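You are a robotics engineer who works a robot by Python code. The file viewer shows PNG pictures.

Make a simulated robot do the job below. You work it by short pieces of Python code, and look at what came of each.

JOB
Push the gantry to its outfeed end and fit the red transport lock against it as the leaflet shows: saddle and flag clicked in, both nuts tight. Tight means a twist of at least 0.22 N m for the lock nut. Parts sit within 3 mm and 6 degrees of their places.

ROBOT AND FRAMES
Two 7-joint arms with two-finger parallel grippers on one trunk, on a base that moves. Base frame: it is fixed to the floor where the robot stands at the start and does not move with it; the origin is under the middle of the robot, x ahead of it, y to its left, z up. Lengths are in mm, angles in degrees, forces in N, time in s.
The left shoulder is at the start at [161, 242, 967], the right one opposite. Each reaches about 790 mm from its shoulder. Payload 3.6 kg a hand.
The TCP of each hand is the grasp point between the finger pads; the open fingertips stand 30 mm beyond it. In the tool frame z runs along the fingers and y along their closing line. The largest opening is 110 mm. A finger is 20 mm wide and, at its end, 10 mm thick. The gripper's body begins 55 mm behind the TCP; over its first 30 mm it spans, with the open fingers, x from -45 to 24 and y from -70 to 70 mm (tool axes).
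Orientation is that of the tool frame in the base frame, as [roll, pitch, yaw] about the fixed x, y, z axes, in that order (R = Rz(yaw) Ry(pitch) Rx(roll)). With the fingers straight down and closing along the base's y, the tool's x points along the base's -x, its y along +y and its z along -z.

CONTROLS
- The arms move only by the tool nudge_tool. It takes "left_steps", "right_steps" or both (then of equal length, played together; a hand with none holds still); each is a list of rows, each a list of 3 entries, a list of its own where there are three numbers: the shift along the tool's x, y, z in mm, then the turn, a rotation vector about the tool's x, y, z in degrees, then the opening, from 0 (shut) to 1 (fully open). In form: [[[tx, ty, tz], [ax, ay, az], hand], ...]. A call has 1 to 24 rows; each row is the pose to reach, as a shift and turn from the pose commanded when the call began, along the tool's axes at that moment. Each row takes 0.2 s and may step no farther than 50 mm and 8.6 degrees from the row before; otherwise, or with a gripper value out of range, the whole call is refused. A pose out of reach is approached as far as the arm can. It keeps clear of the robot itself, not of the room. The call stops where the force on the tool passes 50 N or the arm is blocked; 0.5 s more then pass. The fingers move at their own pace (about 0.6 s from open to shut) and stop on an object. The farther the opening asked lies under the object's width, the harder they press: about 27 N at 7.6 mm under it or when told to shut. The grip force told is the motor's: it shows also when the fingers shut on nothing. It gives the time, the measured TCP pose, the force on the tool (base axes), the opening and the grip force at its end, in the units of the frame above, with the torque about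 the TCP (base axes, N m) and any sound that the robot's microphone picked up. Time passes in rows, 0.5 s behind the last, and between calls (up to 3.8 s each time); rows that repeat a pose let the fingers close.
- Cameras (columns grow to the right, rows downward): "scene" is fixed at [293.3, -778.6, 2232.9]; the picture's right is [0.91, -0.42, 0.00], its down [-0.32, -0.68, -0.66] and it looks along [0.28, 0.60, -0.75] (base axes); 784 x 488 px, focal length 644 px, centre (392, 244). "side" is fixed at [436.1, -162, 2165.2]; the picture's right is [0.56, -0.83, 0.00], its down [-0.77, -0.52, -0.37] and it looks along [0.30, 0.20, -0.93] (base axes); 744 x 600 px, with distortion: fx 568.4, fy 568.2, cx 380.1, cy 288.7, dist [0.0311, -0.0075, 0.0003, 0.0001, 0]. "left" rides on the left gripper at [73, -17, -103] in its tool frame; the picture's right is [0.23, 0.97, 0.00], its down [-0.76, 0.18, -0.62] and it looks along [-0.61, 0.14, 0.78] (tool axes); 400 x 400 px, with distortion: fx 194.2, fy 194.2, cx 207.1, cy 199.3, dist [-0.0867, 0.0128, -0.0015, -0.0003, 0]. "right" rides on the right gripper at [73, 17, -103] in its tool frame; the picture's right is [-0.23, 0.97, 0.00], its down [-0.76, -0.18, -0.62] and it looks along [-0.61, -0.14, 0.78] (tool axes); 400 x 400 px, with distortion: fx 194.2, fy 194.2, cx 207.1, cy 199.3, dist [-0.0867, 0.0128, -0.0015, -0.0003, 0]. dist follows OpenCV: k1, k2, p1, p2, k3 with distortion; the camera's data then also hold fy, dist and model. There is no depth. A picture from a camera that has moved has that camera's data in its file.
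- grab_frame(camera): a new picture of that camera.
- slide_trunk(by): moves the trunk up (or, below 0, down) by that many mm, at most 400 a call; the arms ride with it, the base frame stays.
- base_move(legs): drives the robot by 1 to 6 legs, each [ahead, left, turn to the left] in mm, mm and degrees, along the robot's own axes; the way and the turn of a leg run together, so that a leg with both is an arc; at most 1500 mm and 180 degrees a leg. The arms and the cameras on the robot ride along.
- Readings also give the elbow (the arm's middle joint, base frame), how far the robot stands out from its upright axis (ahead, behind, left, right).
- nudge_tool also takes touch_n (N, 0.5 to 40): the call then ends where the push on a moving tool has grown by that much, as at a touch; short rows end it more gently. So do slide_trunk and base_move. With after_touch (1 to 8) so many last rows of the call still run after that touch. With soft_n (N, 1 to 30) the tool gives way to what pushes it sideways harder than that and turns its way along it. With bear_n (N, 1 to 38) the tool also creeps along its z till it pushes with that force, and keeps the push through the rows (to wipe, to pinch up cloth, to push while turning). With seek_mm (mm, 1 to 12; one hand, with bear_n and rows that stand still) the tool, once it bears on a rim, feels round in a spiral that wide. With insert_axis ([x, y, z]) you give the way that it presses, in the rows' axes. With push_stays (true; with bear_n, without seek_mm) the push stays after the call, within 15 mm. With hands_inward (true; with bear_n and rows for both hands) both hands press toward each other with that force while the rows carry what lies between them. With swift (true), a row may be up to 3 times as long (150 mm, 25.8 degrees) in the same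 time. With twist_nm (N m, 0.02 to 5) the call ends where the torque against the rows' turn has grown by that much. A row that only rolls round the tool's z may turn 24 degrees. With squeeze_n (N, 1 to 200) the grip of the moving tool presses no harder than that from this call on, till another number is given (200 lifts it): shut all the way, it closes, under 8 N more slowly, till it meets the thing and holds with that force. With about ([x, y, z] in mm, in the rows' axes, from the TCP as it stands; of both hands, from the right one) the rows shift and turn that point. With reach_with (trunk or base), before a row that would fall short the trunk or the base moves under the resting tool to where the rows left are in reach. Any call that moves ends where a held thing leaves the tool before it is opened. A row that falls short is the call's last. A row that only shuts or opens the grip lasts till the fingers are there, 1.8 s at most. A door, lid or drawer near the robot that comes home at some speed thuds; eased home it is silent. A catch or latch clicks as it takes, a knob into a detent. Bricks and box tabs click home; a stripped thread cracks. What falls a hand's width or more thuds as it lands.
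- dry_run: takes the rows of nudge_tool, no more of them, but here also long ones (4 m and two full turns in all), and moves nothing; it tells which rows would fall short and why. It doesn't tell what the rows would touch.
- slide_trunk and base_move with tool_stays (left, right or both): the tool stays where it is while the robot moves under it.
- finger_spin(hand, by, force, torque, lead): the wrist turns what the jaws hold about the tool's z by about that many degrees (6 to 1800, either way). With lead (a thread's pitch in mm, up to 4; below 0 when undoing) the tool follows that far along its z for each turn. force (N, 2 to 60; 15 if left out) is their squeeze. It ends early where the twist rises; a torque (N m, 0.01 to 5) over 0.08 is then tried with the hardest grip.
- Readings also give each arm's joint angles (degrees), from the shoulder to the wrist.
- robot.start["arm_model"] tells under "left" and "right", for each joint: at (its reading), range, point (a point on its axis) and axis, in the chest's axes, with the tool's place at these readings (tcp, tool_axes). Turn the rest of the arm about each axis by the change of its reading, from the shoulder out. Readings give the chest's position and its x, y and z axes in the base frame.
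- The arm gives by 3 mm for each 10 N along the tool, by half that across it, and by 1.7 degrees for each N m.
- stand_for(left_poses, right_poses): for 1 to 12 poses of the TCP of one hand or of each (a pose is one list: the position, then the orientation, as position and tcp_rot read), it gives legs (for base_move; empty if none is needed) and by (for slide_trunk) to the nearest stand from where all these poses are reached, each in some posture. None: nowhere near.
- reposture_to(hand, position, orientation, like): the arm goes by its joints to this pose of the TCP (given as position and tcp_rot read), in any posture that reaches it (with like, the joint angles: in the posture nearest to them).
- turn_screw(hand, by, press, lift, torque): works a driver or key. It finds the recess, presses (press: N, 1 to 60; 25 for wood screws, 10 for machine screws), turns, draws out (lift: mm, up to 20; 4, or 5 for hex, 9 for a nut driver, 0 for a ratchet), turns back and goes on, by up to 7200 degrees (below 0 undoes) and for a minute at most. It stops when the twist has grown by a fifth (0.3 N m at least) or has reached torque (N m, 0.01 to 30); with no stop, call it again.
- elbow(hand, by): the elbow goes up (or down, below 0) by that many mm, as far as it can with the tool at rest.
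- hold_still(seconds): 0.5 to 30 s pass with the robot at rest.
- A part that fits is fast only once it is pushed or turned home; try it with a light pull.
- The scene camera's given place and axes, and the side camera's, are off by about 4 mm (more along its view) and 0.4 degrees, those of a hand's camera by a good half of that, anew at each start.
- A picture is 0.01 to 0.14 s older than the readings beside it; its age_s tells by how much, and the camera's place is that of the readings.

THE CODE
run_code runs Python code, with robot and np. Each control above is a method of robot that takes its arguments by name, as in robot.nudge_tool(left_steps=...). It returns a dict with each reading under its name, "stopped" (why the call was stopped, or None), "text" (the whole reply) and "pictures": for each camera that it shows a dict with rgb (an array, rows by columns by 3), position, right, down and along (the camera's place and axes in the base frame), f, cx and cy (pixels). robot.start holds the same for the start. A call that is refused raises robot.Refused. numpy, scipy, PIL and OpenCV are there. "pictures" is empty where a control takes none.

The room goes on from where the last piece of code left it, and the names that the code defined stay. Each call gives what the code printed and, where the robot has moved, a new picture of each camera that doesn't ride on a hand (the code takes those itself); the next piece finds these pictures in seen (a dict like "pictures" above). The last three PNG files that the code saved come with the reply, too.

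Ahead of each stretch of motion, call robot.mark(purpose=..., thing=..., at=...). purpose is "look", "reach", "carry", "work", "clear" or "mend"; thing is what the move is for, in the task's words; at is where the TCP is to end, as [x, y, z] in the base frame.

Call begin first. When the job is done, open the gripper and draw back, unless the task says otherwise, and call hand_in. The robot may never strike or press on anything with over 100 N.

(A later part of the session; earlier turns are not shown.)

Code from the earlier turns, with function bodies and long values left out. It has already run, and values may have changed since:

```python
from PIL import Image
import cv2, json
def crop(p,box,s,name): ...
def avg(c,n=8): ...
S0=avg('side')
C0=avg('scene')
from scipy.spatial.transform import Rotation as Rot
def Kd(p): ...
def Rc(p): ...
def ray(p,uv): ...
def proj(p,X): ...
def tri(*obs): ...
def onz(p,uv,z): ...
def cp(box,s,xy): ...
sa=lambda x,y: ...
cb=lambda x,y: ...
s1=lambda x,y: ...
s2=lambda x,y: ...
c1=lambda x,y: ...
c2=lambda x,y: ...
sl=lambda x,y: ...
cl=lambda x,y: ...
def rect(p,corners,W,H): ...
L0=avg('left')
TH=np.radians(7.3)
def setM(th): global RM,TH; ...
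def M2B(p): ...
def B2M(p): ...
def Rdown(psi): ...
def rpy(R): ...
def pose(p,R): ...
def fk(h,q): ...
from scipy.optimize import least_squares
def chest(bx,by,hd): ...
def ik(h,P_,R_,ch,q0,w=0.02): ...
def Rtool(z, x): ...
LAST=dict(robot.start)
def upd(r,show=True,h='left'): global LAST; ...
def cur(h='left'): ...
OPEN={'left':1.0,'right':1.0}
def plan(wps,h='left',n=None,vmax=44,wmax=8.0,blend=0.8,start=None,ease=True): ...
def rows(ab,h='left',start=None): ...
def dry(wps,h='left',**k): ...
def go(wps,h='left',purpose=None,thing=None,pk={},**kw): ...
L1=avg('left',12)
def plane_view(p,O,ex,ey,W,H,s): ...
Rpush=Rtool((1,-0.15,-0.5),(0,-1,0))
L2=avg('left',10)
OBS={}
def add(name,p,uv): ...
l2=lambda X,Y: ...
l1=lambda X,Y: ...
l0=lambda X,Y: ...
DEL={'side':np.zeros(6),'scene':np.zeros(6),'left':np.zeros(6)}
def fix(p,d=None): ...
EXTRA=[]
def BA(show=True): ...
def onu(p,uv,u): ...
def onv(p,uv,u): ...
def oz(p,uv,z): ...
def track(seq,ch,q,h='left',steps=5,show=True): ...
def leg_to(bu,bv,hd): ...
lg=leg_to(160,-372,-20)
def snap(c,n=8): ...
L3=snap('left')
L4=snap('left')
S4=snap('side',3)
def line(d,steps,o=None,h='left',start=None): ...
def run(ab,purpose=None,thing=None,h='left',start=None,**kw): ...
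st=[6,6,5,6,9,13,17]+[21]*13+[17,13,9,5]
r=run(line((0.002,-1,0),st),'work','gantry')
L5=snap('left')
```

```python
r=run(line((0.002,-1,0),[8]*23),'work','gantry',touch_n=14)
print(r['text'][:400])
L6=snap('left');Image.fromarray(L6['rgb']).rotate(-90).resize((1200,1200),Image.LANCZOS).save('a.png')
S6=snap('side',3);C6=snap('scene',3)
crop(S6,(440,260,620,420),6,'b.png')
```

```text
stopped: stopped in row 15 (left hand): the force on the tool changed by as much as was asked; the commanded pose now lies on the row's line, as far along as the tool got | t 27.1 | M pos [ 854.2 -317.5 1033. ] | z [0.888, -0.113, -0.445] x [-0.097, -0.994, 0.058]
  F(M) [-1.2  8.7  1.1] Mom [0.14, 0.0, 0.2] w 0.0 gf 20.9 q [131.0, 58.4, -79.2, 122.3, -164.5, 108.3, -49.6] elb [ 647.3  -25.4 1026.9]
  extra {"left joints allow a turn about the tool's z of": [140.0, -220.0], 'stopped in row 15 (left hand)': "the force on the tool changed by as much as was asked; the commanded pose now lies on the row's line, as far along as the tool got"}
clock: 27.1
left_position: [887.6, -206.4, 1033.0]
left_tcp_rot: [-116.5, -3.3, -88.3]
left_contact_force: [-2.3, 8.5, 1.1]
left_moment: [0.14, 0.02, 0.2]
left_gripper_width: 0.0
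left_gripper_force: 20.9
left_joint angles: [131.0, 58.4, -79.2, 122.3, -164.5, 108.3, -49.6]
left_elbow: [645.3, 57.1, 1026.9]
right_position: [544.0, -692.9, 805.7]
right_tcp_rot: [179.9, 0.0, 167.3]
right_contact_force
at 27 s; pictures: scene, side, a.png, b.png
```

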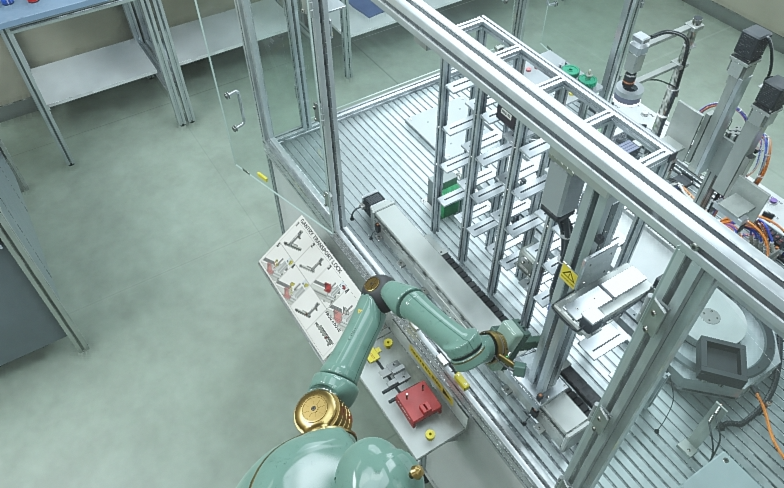

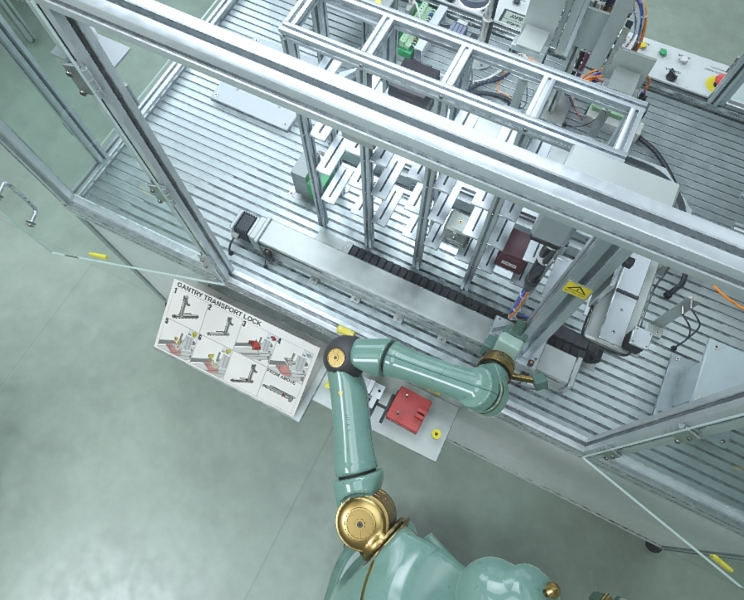

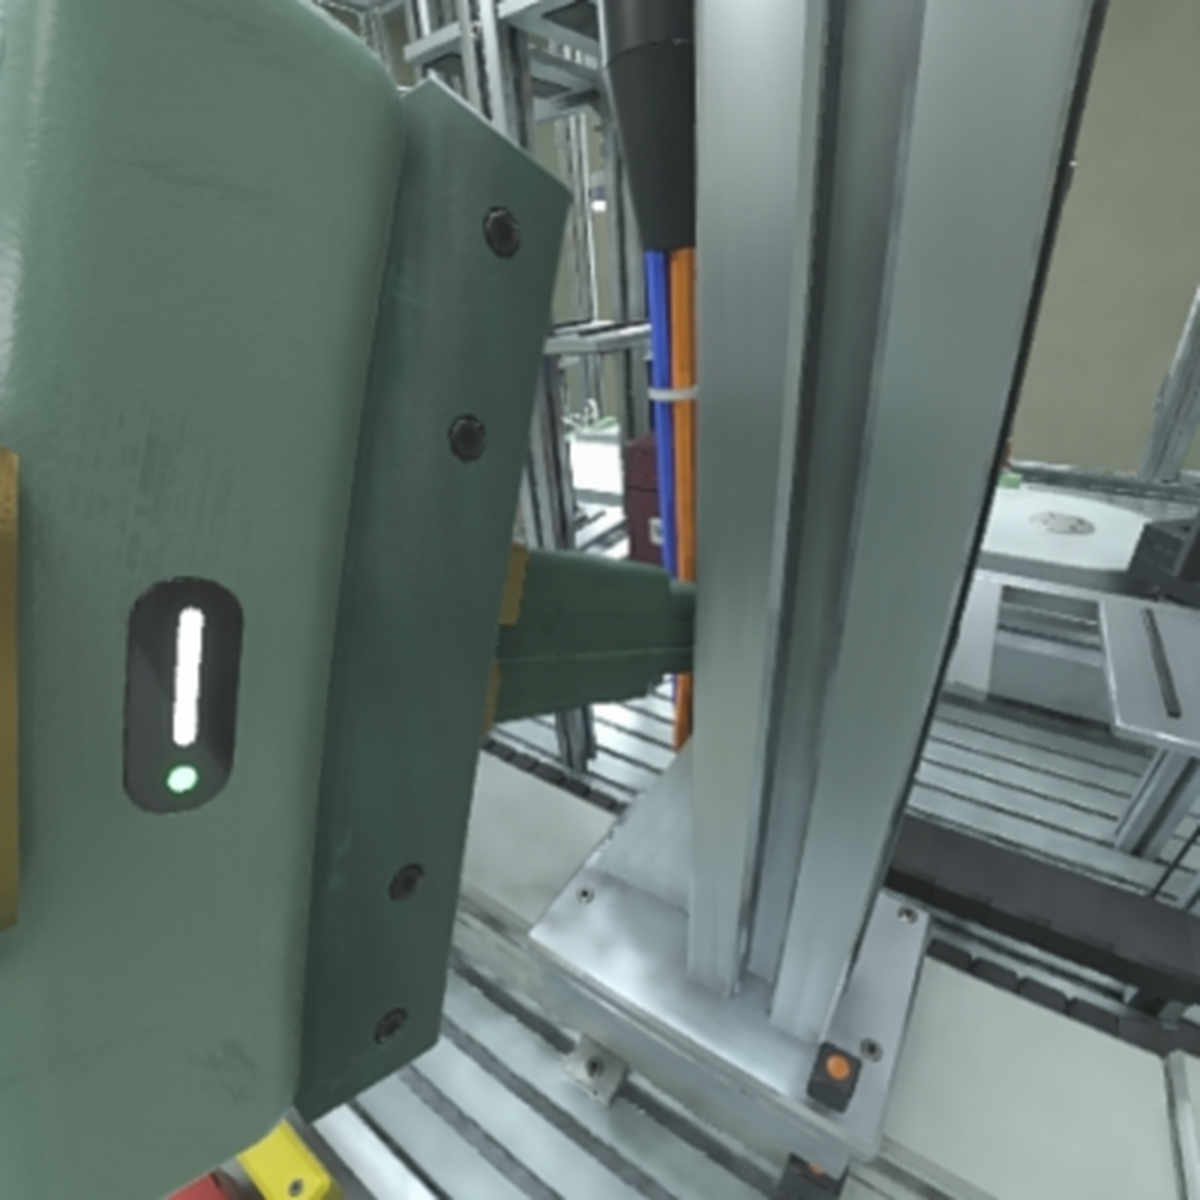

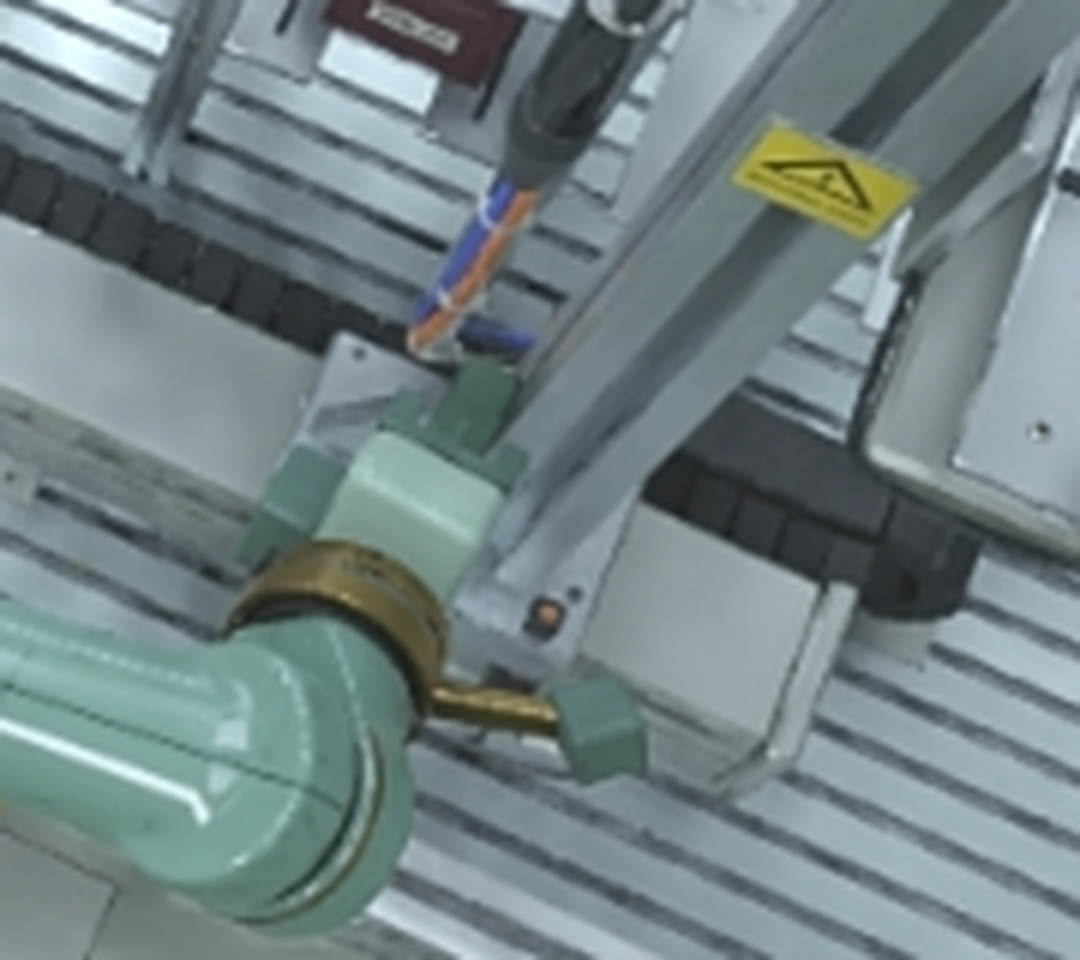

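```python
wp=[((835,-302,1040),Rpush,0),((770,-275,1030),Rtool((1,-0.1,-0.85),(0,-1,0)),0.1),((645,-200,890),Rdown(225),0.42)]
dry(wp)
go(wp,purpose='reach',thing='saddle')
L7=snap('left');S7=snap('side',3);C7=snap('scene',3)
def show(p,name='a.png',box=(0,0,400,260),s=4): crop(p,box,s,name)
show(L7)
crop(S7,(440,260,620,420),7,'b.png');crop(C7,(470,290,610,450),7,'c.png')
```

```text
13 rows: every row is in reach
stopped: None | t 30.2 | M pos [ 648.5 -198.6  887.6] | z [-0.003, -0.002, -1.0] x [-0.721, -0.693, 0.003]
  F(M) [ 0.6  0.  -0.5] Mom [0.02, -0.0, -0.01] w 45.9 gf 0.0 q [130.7, 81.8, -81.0, 136.5, -118.4, 133.8, -107.9] elb [563.2  64.4 990.7]
  extra {"left joints allow a turn about the tool's z of": [60.0, -280.0]}
at 30 s; pictures: scene, side, a.png, b.png, c.png
```

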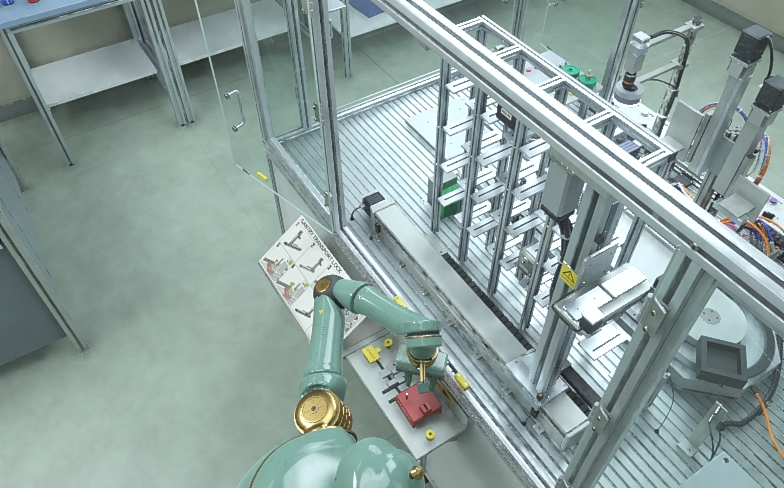

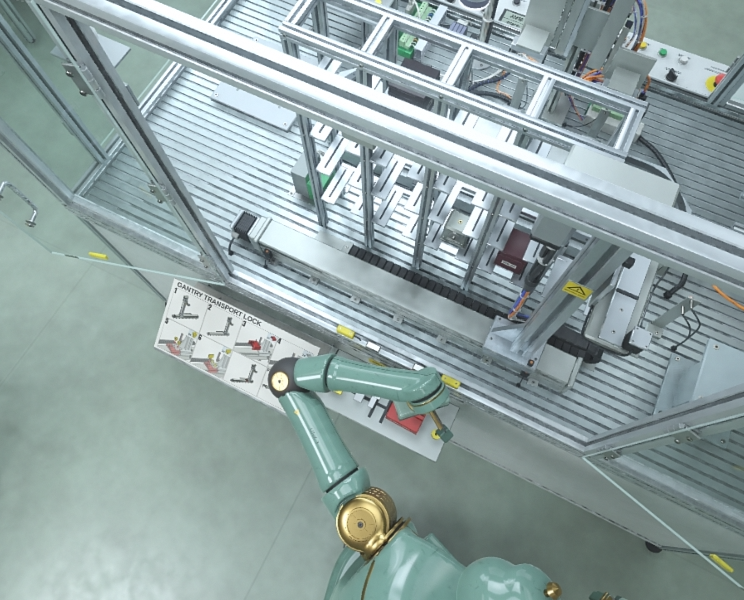

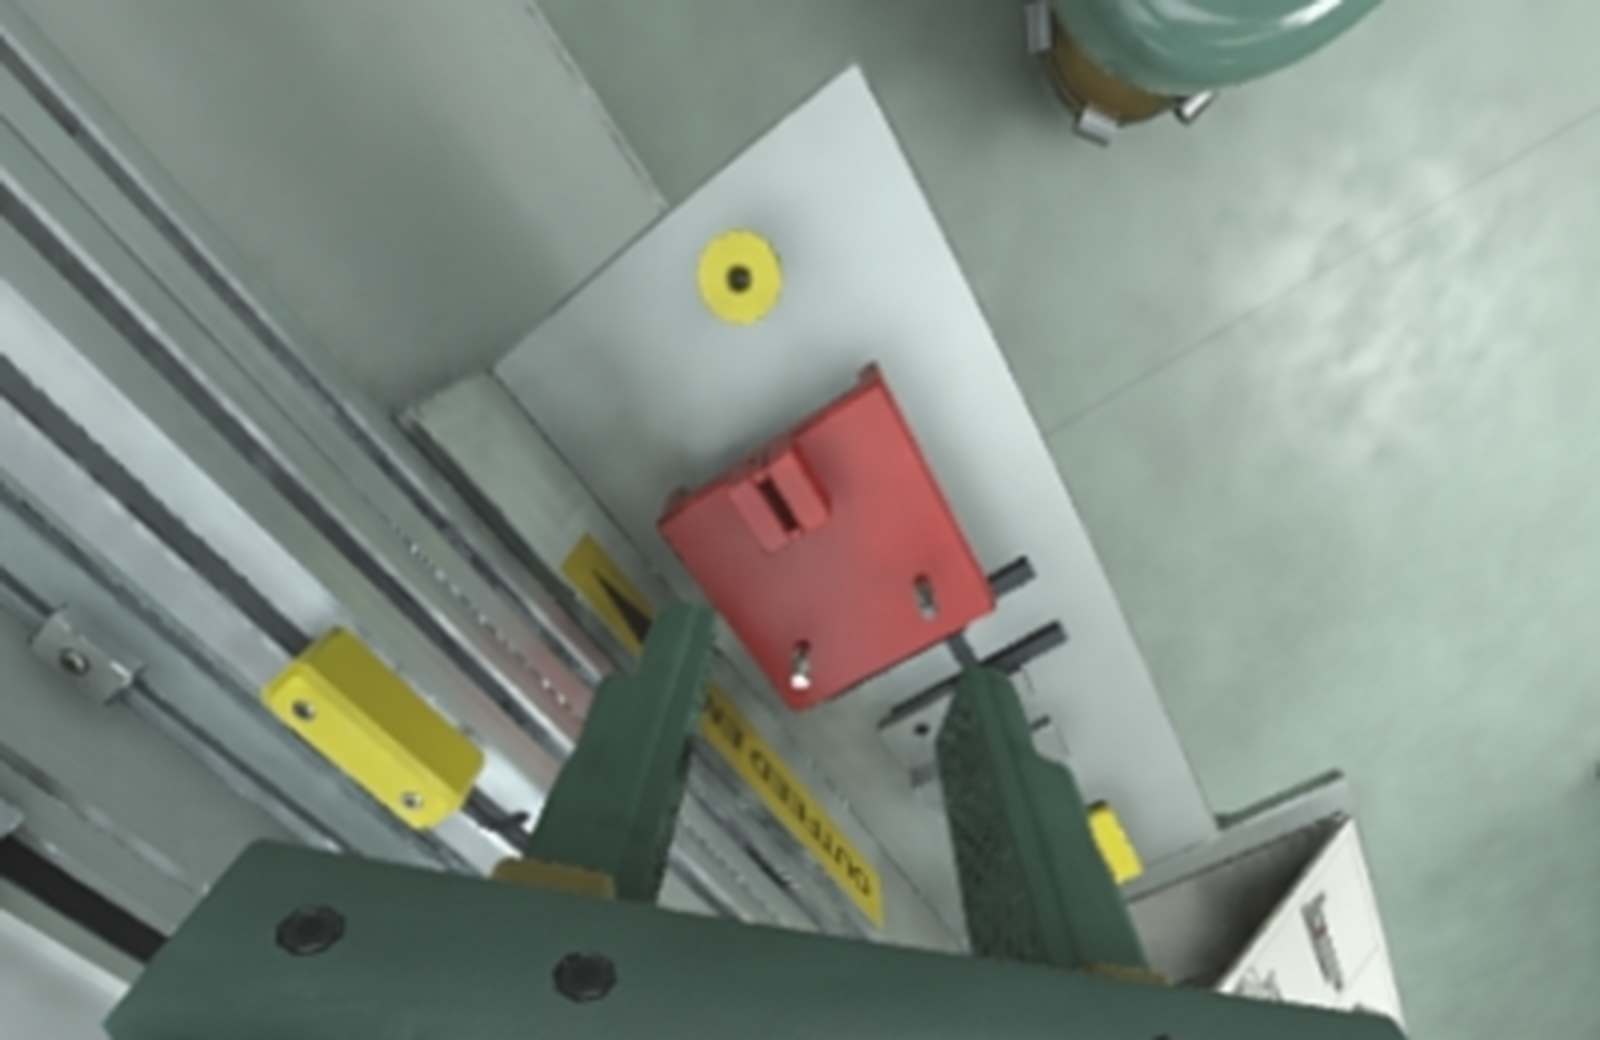

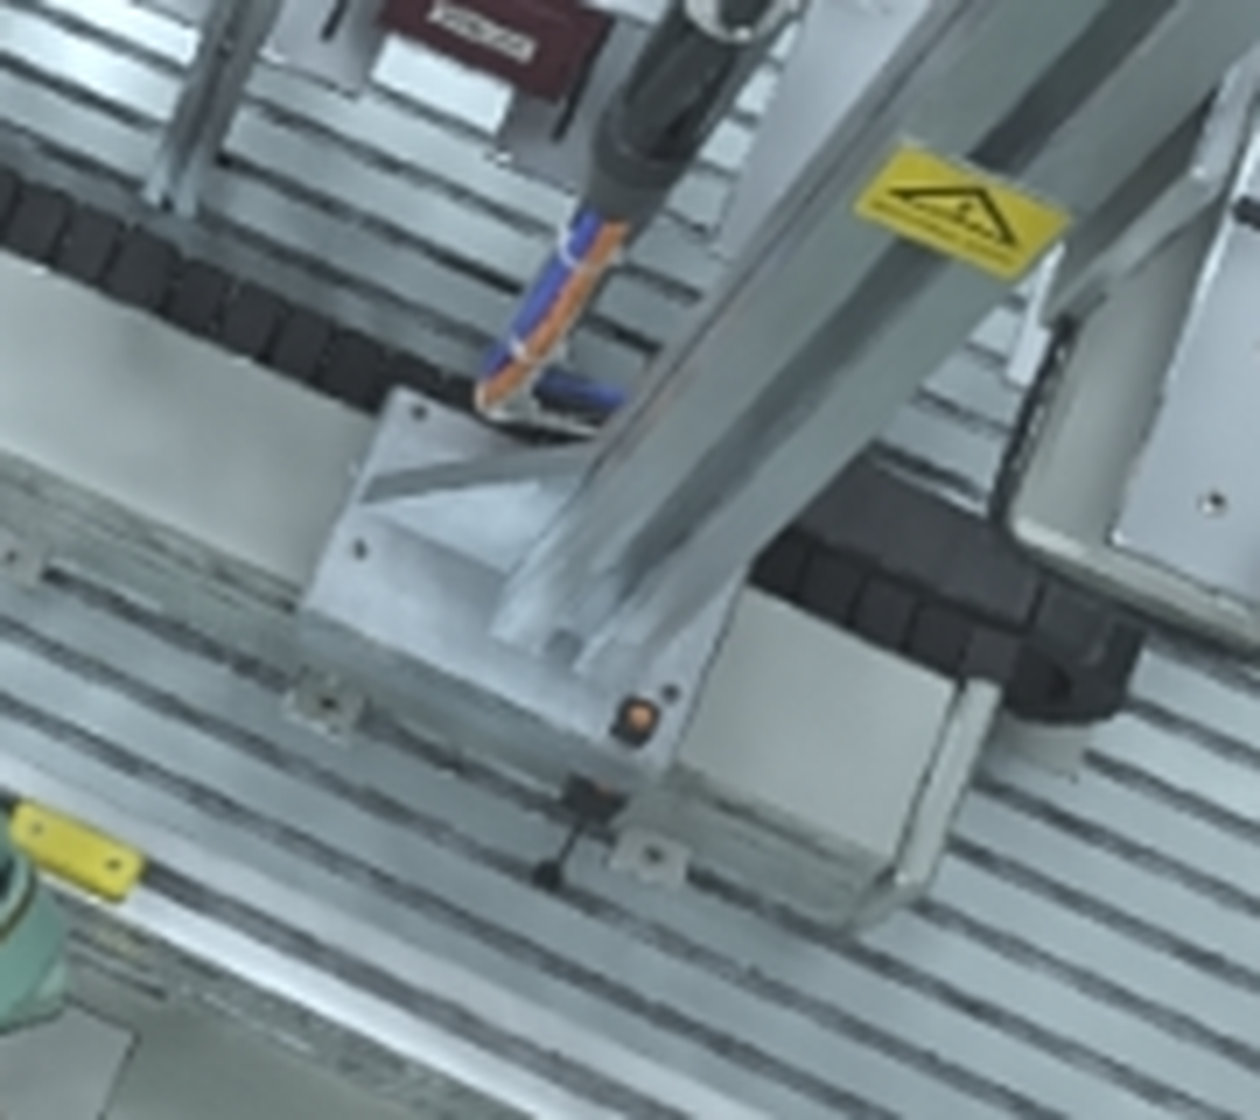

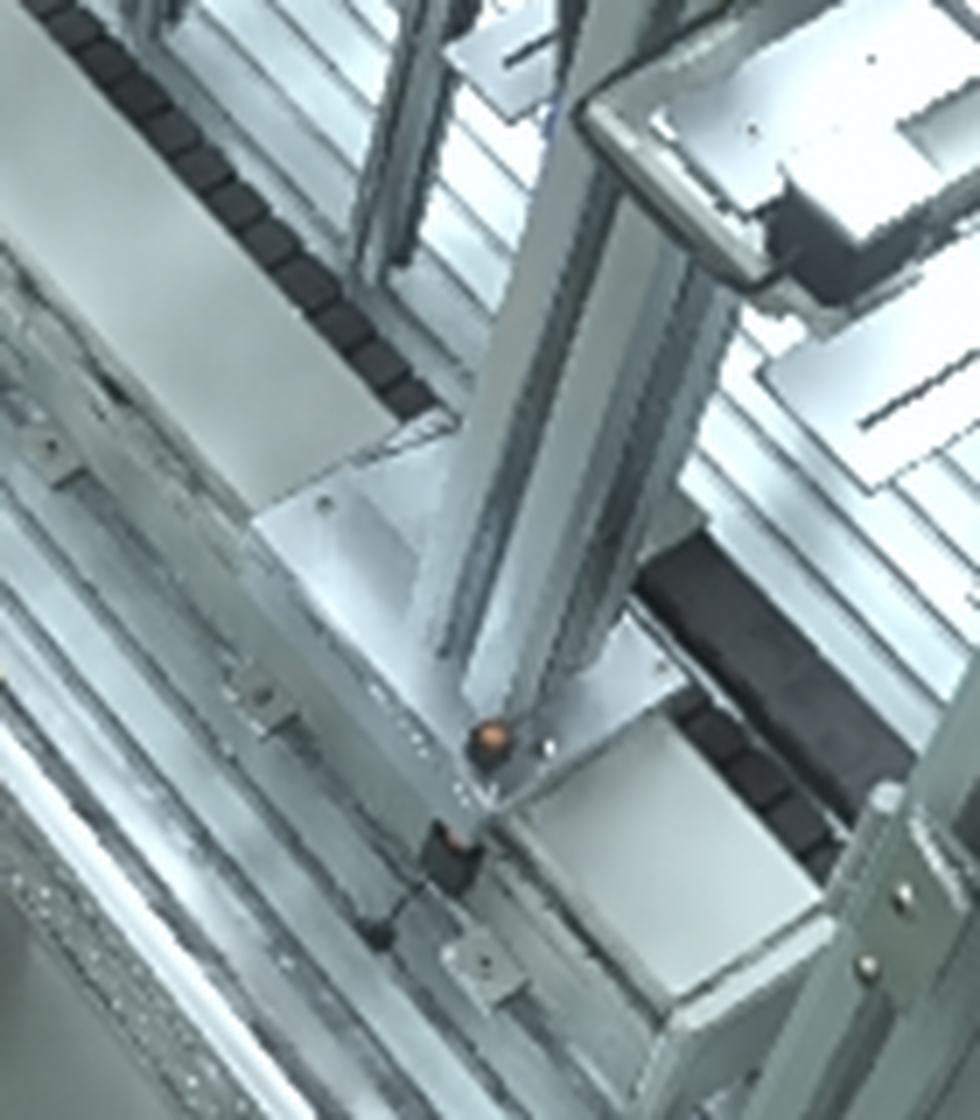

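```python
h4=lambda x,y:(x/4-.5,y/4-.5); s7=lambda x,y:cp((440,260),7,(x,y)); c7=lambda x,y:cp((470,290),7,(x,y))
for k,uv in {'nutR':(740,278),'trayNR':(856,64),'sadFR':(658,524),'sadFL':(797,711),'sadNR':(881,378),'studF':(799,682),'studN':(929,610),'slot':(777,505),'ysw1':(304,710),'ysw2':(412,801),'clamp1':(74,662)}.items(): add(k,L7,h4(*uv))
add('clamp1',L5,l2(557,1043));add('clamp1',L6,l2(594,1067));add('ysw1',L6,l2(296,1187))
add('sensG2',L6,l2(838,1067));add('sensG2',S7,s7(641,717));add('sensG2',C7,c7(493,737))
add('screwN',L6,l2(585,894));add('screwN',S7,s7(360,550));add('screwN',C7,c7(325,504))
add('screwRN',L6,l2(871,1050));add('screwRN',S7,s7(671,692));add('screwRN',C7,c7(548,747))
add('carNL2',L6,l2(530,936));add('carNL2',S7,s7(301,607));add('carNL2',C7,c7(249,520))
add('tie2',L6,l2(680,394));add('tie2',S7,s7(582,257));add('sleeve2',L6,l2(679,250));add('sleeve2',S7,s7(603,216))
add('trayFR',L7,h4(492,371));add('trayFR',S0,sa(1080,618));add('trayFR',C0,cb(880,755))
X=BA()
zt=X['trayNR'][2]
print('back plate top',onv(L7,h4(405,415),B2M(X['trayFR'])[1]),onv(L7,h4(393,413),B2M(X['trayFR'])[1]))
def top(p,u0,u1,v0,v1,z,s=6,grid=10,name=None):
    im=plane_view(fix(p),M2B((u1,v1,z)),M2B((0,-1,0)),M2B((-1,0,0)),v1-v0,u1-u0,s).copy()
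    for u in range(int(np.ceil(u0/grid))*grid,int(u1)+1,grid):
        y=int(round((u1-u)*s));cv2.putText(im,str(u),(0,y),0,.45,(0,0,255),1)
        for v in range(int(np.ceil(v0/grid))*grid,int(v1)+1,grid):
            x=int(round((v1-v)*s));cv2.circle(im,(x,y),1,(0,0,255),-1)
    for v in range(int(np.ceil(v0/grid))*grid,int(v1)+1,grid): cv2.putText(im,str(v),(int((v1-v)*s)-18,12),0,.4,(0,0,255),1)
    if name: Image.fromarray(im).save(name)
    return im
top(L7,590,730,-290,-100,X['sadFR'][2],7,name='a.png');
```

```text
side [1.48, 1.22, 1.92, 0.11, 0.17, -0.01] sd [3.05, 3.2, 2.17, 0.13, 0.12, 0.07]
scene [-0.2, 1.37, -1.93, 0.09, -0.23, 0.19] sd [3.23, 3.37, 3.12, 0.11, 0.11, 0.1]
left [0.15, -0.7, 4.14, 0.18, 0.11, -0.2] sd [0.8, 0.79, 1.46, 0.12, 0.11, 0.11]
nutL [693.5  21.2 723.7] sd [1.3 1.4 2.6] [0.2, 0.0, 0.3]
nutR [ 639.8 -262.2  723.7] sd [1.  1.3 3.3] [0.1, 0.1, 0.1]
sadFL [ 706.2 -135.1  733.2] sd [1.3 1.9 3.3] [0.2, 0.5, 0.4]
sadFR [ 703.1 -220.2  735.2] sd [1.6 1.6 4.4] [0.4, 0.3, 0.3]
sadNR [ 619.1 -217.6  732.5] sd [0.9 1.4 3.6] [0.7, 0.5, 0.3]
studF [ 688.  -157.7  760.5] sd [1.2 1.8 3.2] [0.2, 0.3, 0.2]
studN [ 639.6 -155.9  758.2] sd [0.9 1.7 3. ] [0.0, 0.1, 0.0]
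holeL [674.7 -39.1 709.4] sd [1.5 2.1 4.7] [0.1, 0.1]
holeR [674.8 -87.8 713. ] sd [1.5 1.9 4.6] [0.1, 0.1]
trayNR [ 582.6 -288.8  694.7] sd [1.  1.4 1.9] [0.1, 0.5, 0.4, 0.1]
trayNL [580.7  60.  689.7] sd [1.4 2.4 5.1] [0.3, 0.4]
slot [ 661.1 -208.8  758.3] sd [1.2 1.6 4.4] [0.3, 0.6, 0.4]
ysw1 [ 742.4 -252.   858.1] sd [0.7 1.2 1.3] [0.5, 0.4, 0.5, 0.4]
ysw2 [ 741.5 -223.8  859.2] sd [1.4 1.3 1.8] [0.4, 0.3, 0.1]
sensL [844.  315.7 846.6] sd [1.9 3.1 3.9] [0.4, 0.4, 0.6]
sensG [850.9  73.7 902.4] sd [1.1 1.2 1.6] [0.4, 0.5, 0.4, 0.4]
sensR [ 845.3 -388.5  845.8] sd [1.8 1.5 3.7] [0.1, 0.1]
carNL [841.3 183.3 886.9] sd [1.3 1.6 2.6] [0.3, 0.6, 0.6, 0.7]
carScrew [864.5 173.5 892.5] sd [1.3 1.5 2.2] [0.2, 0.2, 0.3, 0.2]
railNR [ 848.3 -480.5  879.6] sd [1.9 1.5 3.7] [0.3, 0.3]
labelTL [ 860.4  124.8 1313.5] sd [2.3 3.  4. ] [0.1, 0.1]
labelBR [ 849.9   80.2 1294.6] sd [2.2 2.7 3.9] [0.2, 0.2]
leafTL [680.9 499.2 817.8] sd [1.3 1.8 1.4] [0.2, 0.1, 0.1]
leafTR [684.1  78.7 818.9] sd [1.1 1.3 0.9] [0.3, 0.1, 0.1]
leafBR [519.1  77.3 705.3] sd [1.2 1.4 2.9] [0.4, 0.2, 0.3]
leafBL [517.6 500.5 699.7] sd [1.4 3.2 4.6] [0.0, 0.3, 0.2]
clamp0 [ 842.5 -416.9  804. ] sd [1.8 1.5 3.9] [0.1, 0.1]
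clamp1 [ 842.6 -296.6  804.4] sd [1.2 1.3 1.7] [0.3, 0.6, 0.7, 102.4, 1.3]
clampA [839.9  62.8 808.4] sd [1.3 1.2 2.5] [0.4, 0.6, 0.8]
clampB [838.6 181.  808.7] sd [1.3 1.6 3.2] [0.4, 0.5, 0.6, 0.4]
gusFoot [880.2 178.3 891.1] sd [2.1 1.8 3.1] [0.7, 1.0, 0.6]
sleeve [ 914.   160.1 1102.3] sd [2.4 1.6 1. ] [0.8, 0.6]
tie [ 911.7  158.2 1067. ] sd [2.3 1.6 1. ] [0.2, 0.1]
mastFoot [856.2 123.5 895.7] sd [1.5 1.3 2.4] [0.4, 0.6, 0.7]
sensG2 [ 853.2 -384.   900. ] sd [1.7 1.2 3.3] [0.1, 0.3, 0.2]
screwN [ 868.3 -282.4  888.4] sd [1.3 1.6 2.6] [0.1, 0.1, 0.0]
screwRN [ 870.4 -392.1  885. ] sd [2.2 1.2 4.1] [0.3, 0.1, 1.0]
carNL2 [ 844.3 -272.6  883.7] sd [1.2 1.6 2.6] [0.2, 0.4, 0.5]
tie2 [ 917.5 -297.9 1066.4] sd [1.2 1.4 1. ] [0.1, 0.2]
sleeve2 [ 916.6 -298.2 1102. ] sd [1.2 1.4 1. ] [0.2, 1.4]
trayFR [ 729.8 -287.8  698.8] sd [1.9 1.4 4.2] [0.3, 0.9, 0.9]
back plate top [ 731.6 -287.8  762.5] [ 724.1 -287.8  780.4]
at 30 s; pictures: a.png
```

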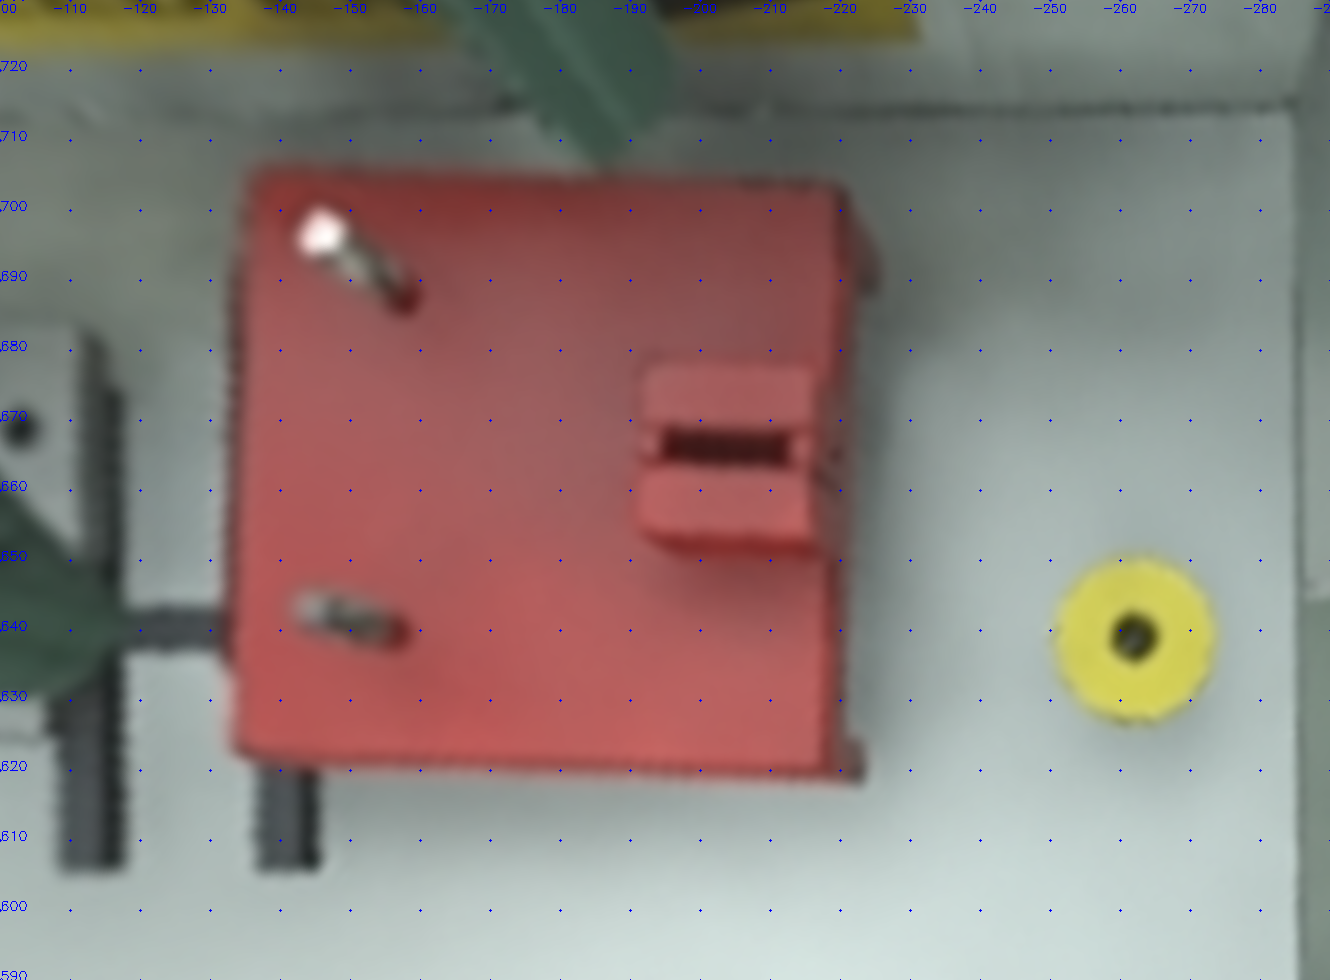

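```python
OBS['clamp1']=[o for o in OBS['clamp1'] if o[0] is not L5]
PN={}
def fix(p,d=None,pn=None):
    d=DEL[p['cam']] if d is None else d
    pn=PN.get(id(p),np.zeros(6)) if pn is None else pn
    d=d+pn
    R=Rc(p);q=dict(p);q['position']=np.array(p['position'])+R@d[:3];R2=R@Rot.from_rotvec(np.radians(d[3:])).as_matrix()
    q['right'],q['down'],q['along']=R2.T;return q
def pj(p,R,o,X):
    d=p.get('dist',np.zeros(5));Xc=(X-o)@R;x=Xc[:,0]/Xc[:,2];y=Xc[:,1]/Xc[:,2];r2=x*x+y*y
    k=1+d[0]*r2+d[1]*r2*r2
    return np.c_[p['f']*(x*k+2*d[2]*x*y+d[3]*(r2+2*x*x))+p['cx'],p.get('fy',p['f'])*(y*k+d[2]*(r2+2*y*y)+2*d[3]*x*y)+p['cy']]
def BA(show=True):
    names=[k for k in OBS if len(OBS[k])>1];pics={}
    for i,k in enumerate(names):
        for p,uv in OBS[k]: e=pics.setdefault(id(p),[p,[],[],Rc(p)]);e[1].append(i);e[2].append(uv)
    hp=[i for i in pics if pics[i][0]['cam']=='left'];n0=18+6*len(hp)
    x0=np.r_[np.concatenate([DEL[c] for c in DEL]),np.concatenate([PN.get(i,np.zeros(6)) for i in hp]),np.concatenate([tri(*[(fix(p),uv) for p,uv in OBS[k]])[0] for k in names])]
    sig=np.r_[[4,4,8,.4,.4,.4],[4,4,8,.4,.4,.4],[2,2,3,.22,.22,.22],np.concatenate([[1.5]*3+[.15]*3 if i in (id(L0),id(L1),id(L2)) else [.3]*3+[.08]*3 for i in hp])]
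    def f(x):
        D=dict(zip(DEL,x[:18].reshape(3,6)));N=dict(zip(hp,x[18:n0].reshape(-1,6)));XX=x[n0:].reshape(-1,3);r=[x[:n0]/sig]
        for i,(p,ii,uv,R) in pics.items():
            d=D[p['cam']]+N.get(i,0);r.append(((pj(p,R@cv2.Rodrigues(np.radians(d[3:]))[0],p['position']+R@d[:3],XX[ii])-uv)/0.4).ravel())
        for e in EXTRA: r.append(np.atleast_1d(e(D,dict(zip(names,XX)))))
        return np.concatenate(r)
    s=least_squares(f,x0,loss='soft_l1',f_scale=2)
    for c,d in zip(list(DEL),s.x[:18].reshape(3,6)):DEL[c]=d
    PN.update(zip(hp,s.x[18:n0].reshape(-1,6)))
    X=dict(zip(names,s.x[n0:].reshape(-1,3)));sd=np.sqrt(np.diag(np.linalg.inv(s.jac.T@s.jac)))
    for i,c in enumerate(DEL):print(c,np.round(DEL[c],2).tolist(),'sd',np.round(sd[6*i:6*i+6],2).tolist())
    for i,k in enumerate(names):
        if show is True or k in show: print(k,B2M(X[k]),'sd',sd[n0+3*i:n0+3+3*i],[round(float(np.linalg.norm(proj(fix(p),X[k])[0]-uv)),1) for p,uv in OBS[k]])
    return X
X=BA(['slot','studF','studN','nutR','screwN','carScrew','ysw1','trayFR','sadFR','tie2'])
def tray_(p,uv,axis,val,raw=False):
    o,v=ray(p if raw else fix(p,pn=np.zeros(6)),uv);t,R=p['tcp'];o=R.T@(o-t);v=R.T@v;return o+v*(val-o[axis])/v[axis]
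print('cam in tool',L7['tcp'][1].T@(L7['position']-L7['tcp'][0]))
for raw in (True,False):
    print('body',tray_(L7,h4(250,840),2,-55,raw),tray_(L7,h4(1385,1010),2,-55,raw))
    print('tips',[tray_(L7,h4(*uv),2,30,raw) for uv in [(668,604),(706,606),(968,670),(1008,675)]])
crop(L7,(110,130,300,260),8,'a.png')
a=top(S0,690,790,-330,-150,835,7);b=top(L7,690,790,-330,-150,835,7)
Image.fromarray(np.vstack([a,b])).save('b.png')
top(S7,820,1060,-420,-100,880,4,20,'c.png');
```

```text
side [2.08, 1.57, -0.03, 0.09, 0.16, -0.01] sd [2.99, 3.11, 2.48, 0.13, 0.12, 0.09]
scene [2.23, 1.4, -1.95, 0.06, -0.31, 0.21] sd [3.29, 3.24, 3.45, 0.11, 0.11, 0.11]
left [0.63, -0.7, 2.55, 0.24, -0.02, -0.09] sd [0.91, 0.95, 1.8, 0.15, 0.14, 0.12]
nutR [ 638.8 -263.2  724.6] sd [1.2 1.6 3.1] [0.1, 0.1, 0.1]
sadFR [ 702.1 -221.3  736.4] sd [1.6 1.8 3.8] [0.3, 0.3, 0.3]
studF [ 687.1 -158.8  761.7] sd [1.3 1.9 3.1] [0.3, 0.4, 0.3]
studN [ 638.8 -156.8  759.1] sd [1.1 1.9 2.9] [0.1, 0.1, 0.1]
slot [ 660.2 -209.8  759.3] sd [1.3 1.8 3.9] [0.3, 0.6, 0.4]
ysw1 [ 741.7 -253.   859.1] sd [1.  1.5 1.4] [0.4, 0.5, 0.3, 0.1]
carScrew [865.7 174.6 888.8] sd [1.4 1.7 2.3] [0.3, 0.1, 0.1, 0.2]
screwN [ 867.2 -283.4  889.7] sd [1.4 1.7 2.4] [0.1, 0.1, 0.1]
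tie2 [ 916.7 -298.8 1067.2] sd [1.3 1.6 1.3] [0.1, 0.1]
trayFR [ 728.4 -289.   700.4] sd [1.8 1.7 3.6] [0.3, 0.8, 0.9]
cam in tool [  73.7  -18.1 -104.3]
body [ 18.8 -58.7 -55. ] [ 20.2  57.6 -55. ]
tips [array([  7.5, -33.8,  30. ]), array([  8.7, -26.8,  30. ]), array([ 7.1, 25. , 30. ]), array([ 7.9, 33.1, 30. ])]
body [ 20.9 -55.8 -55. ] [ 22.6  54.1 -55. ]
tips [array([  8.4, -32.8,  30. ]), array([  9.6, -26. ,  30. ]), array([ 8.1, 24.7, 30. ]), array([ 8.9, 32.7, 30. ])]
at 30 s; pictures: a.png, b.png, c.png
```

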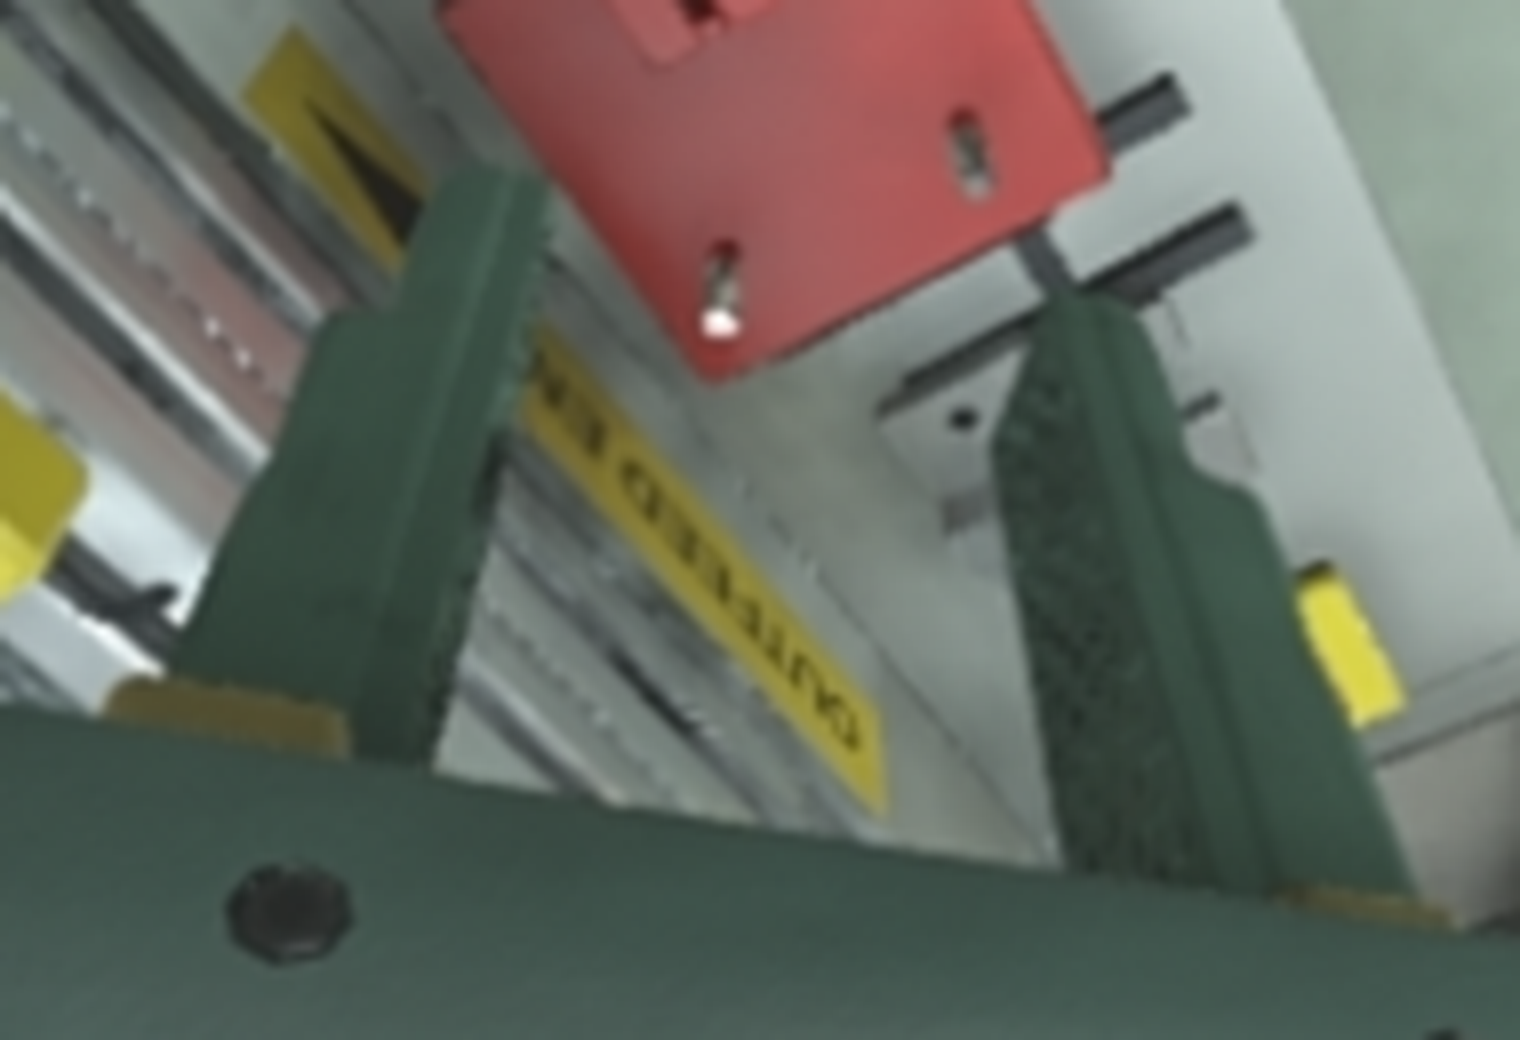

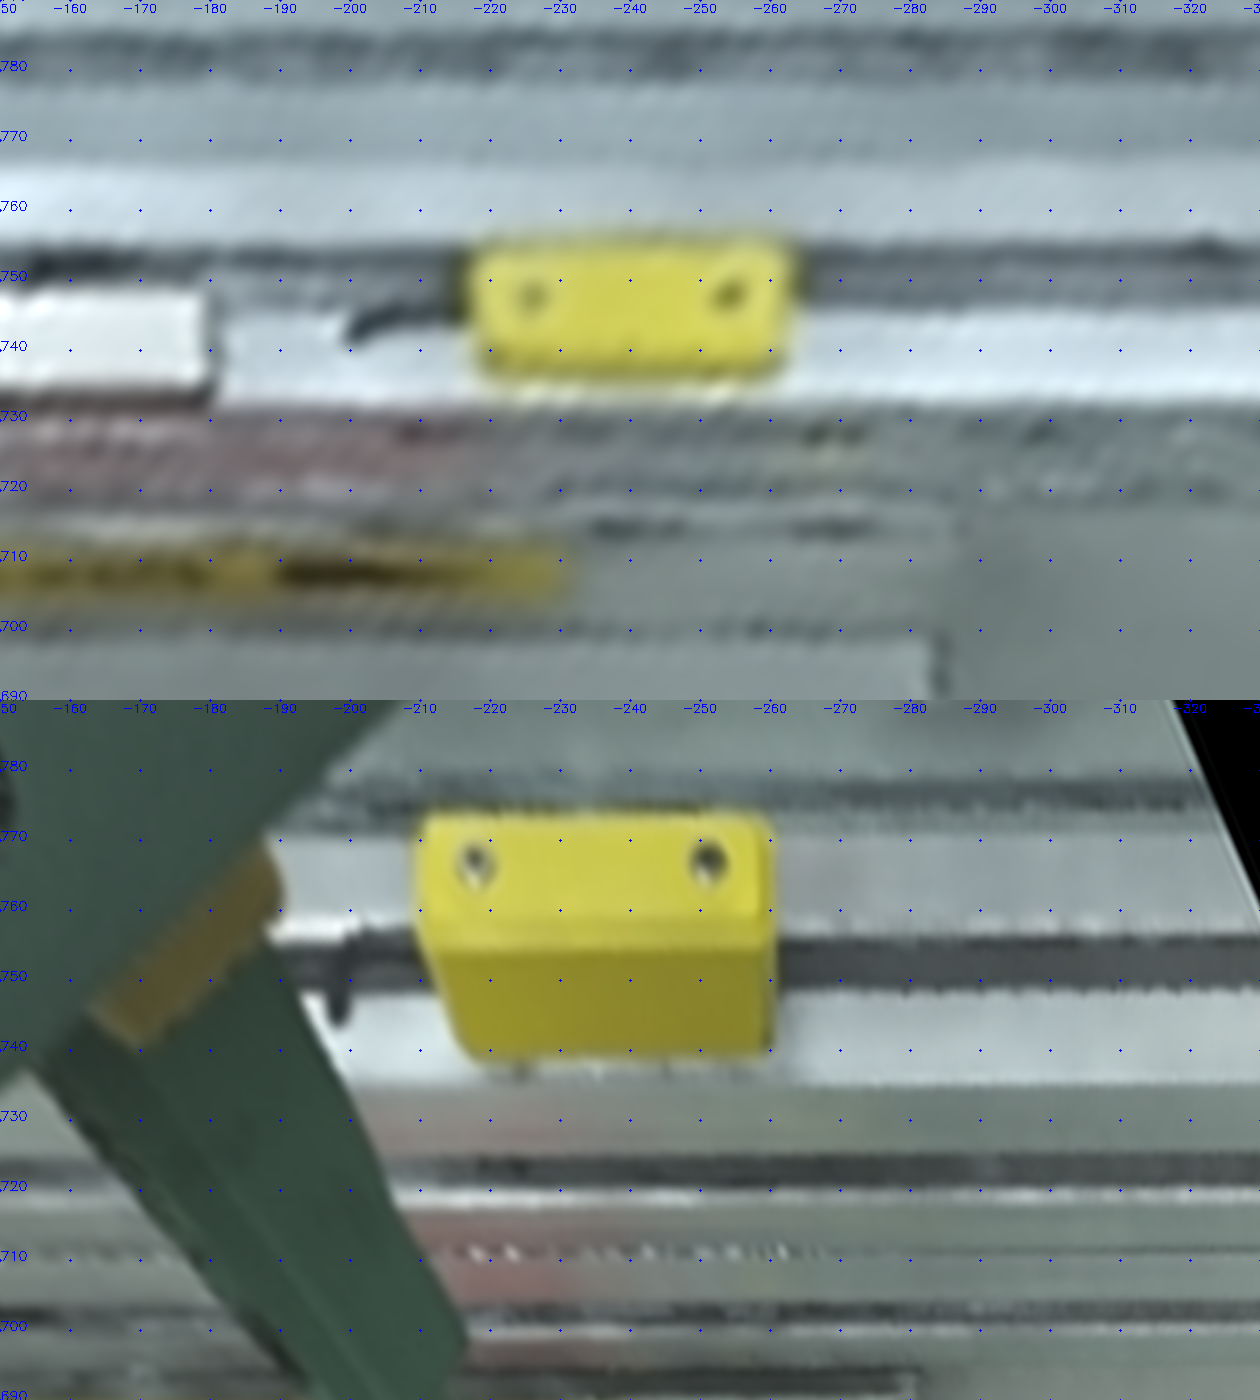

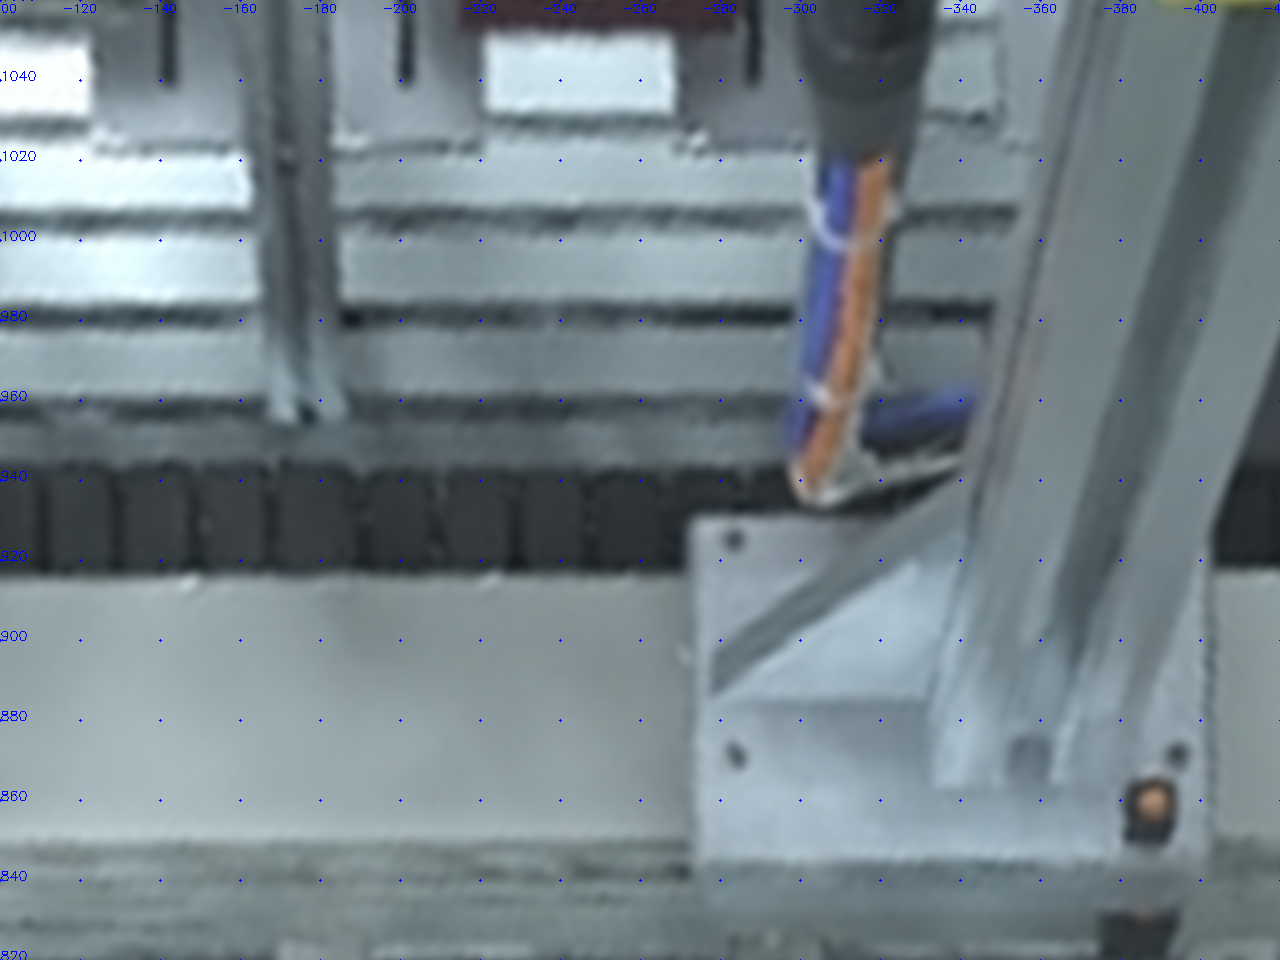

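```python
go([((655,-206,850),Rdown(262),0.4),((659.5,-209.5,803),Rdown(268.1),0.4)],purpose='reach',thing='saddle',pk=dict(vmax=25))
L8=snap('left');show(L8)
```

```text
stopped: None | t 32.4 | M pos [ 657.6 -208.8  803.8] | z [-0.0, 0.0, -1.0] x [-0.038, -0.999, 0.0]
  F(M) [0.  0.  0.6] Mom [-0.0, -0.02, 0.0] w 43.1 gf 0.1 q [114.0, 82.3, -83.4, 139.1, -123.2, 116.1, -54.1] elb [565.1  63.4 968.5]
  extra {"left joints allow a turn about the tool's z of": [120.0, -220.0]}
at 32 s; pictures: scene, side, a.png
```

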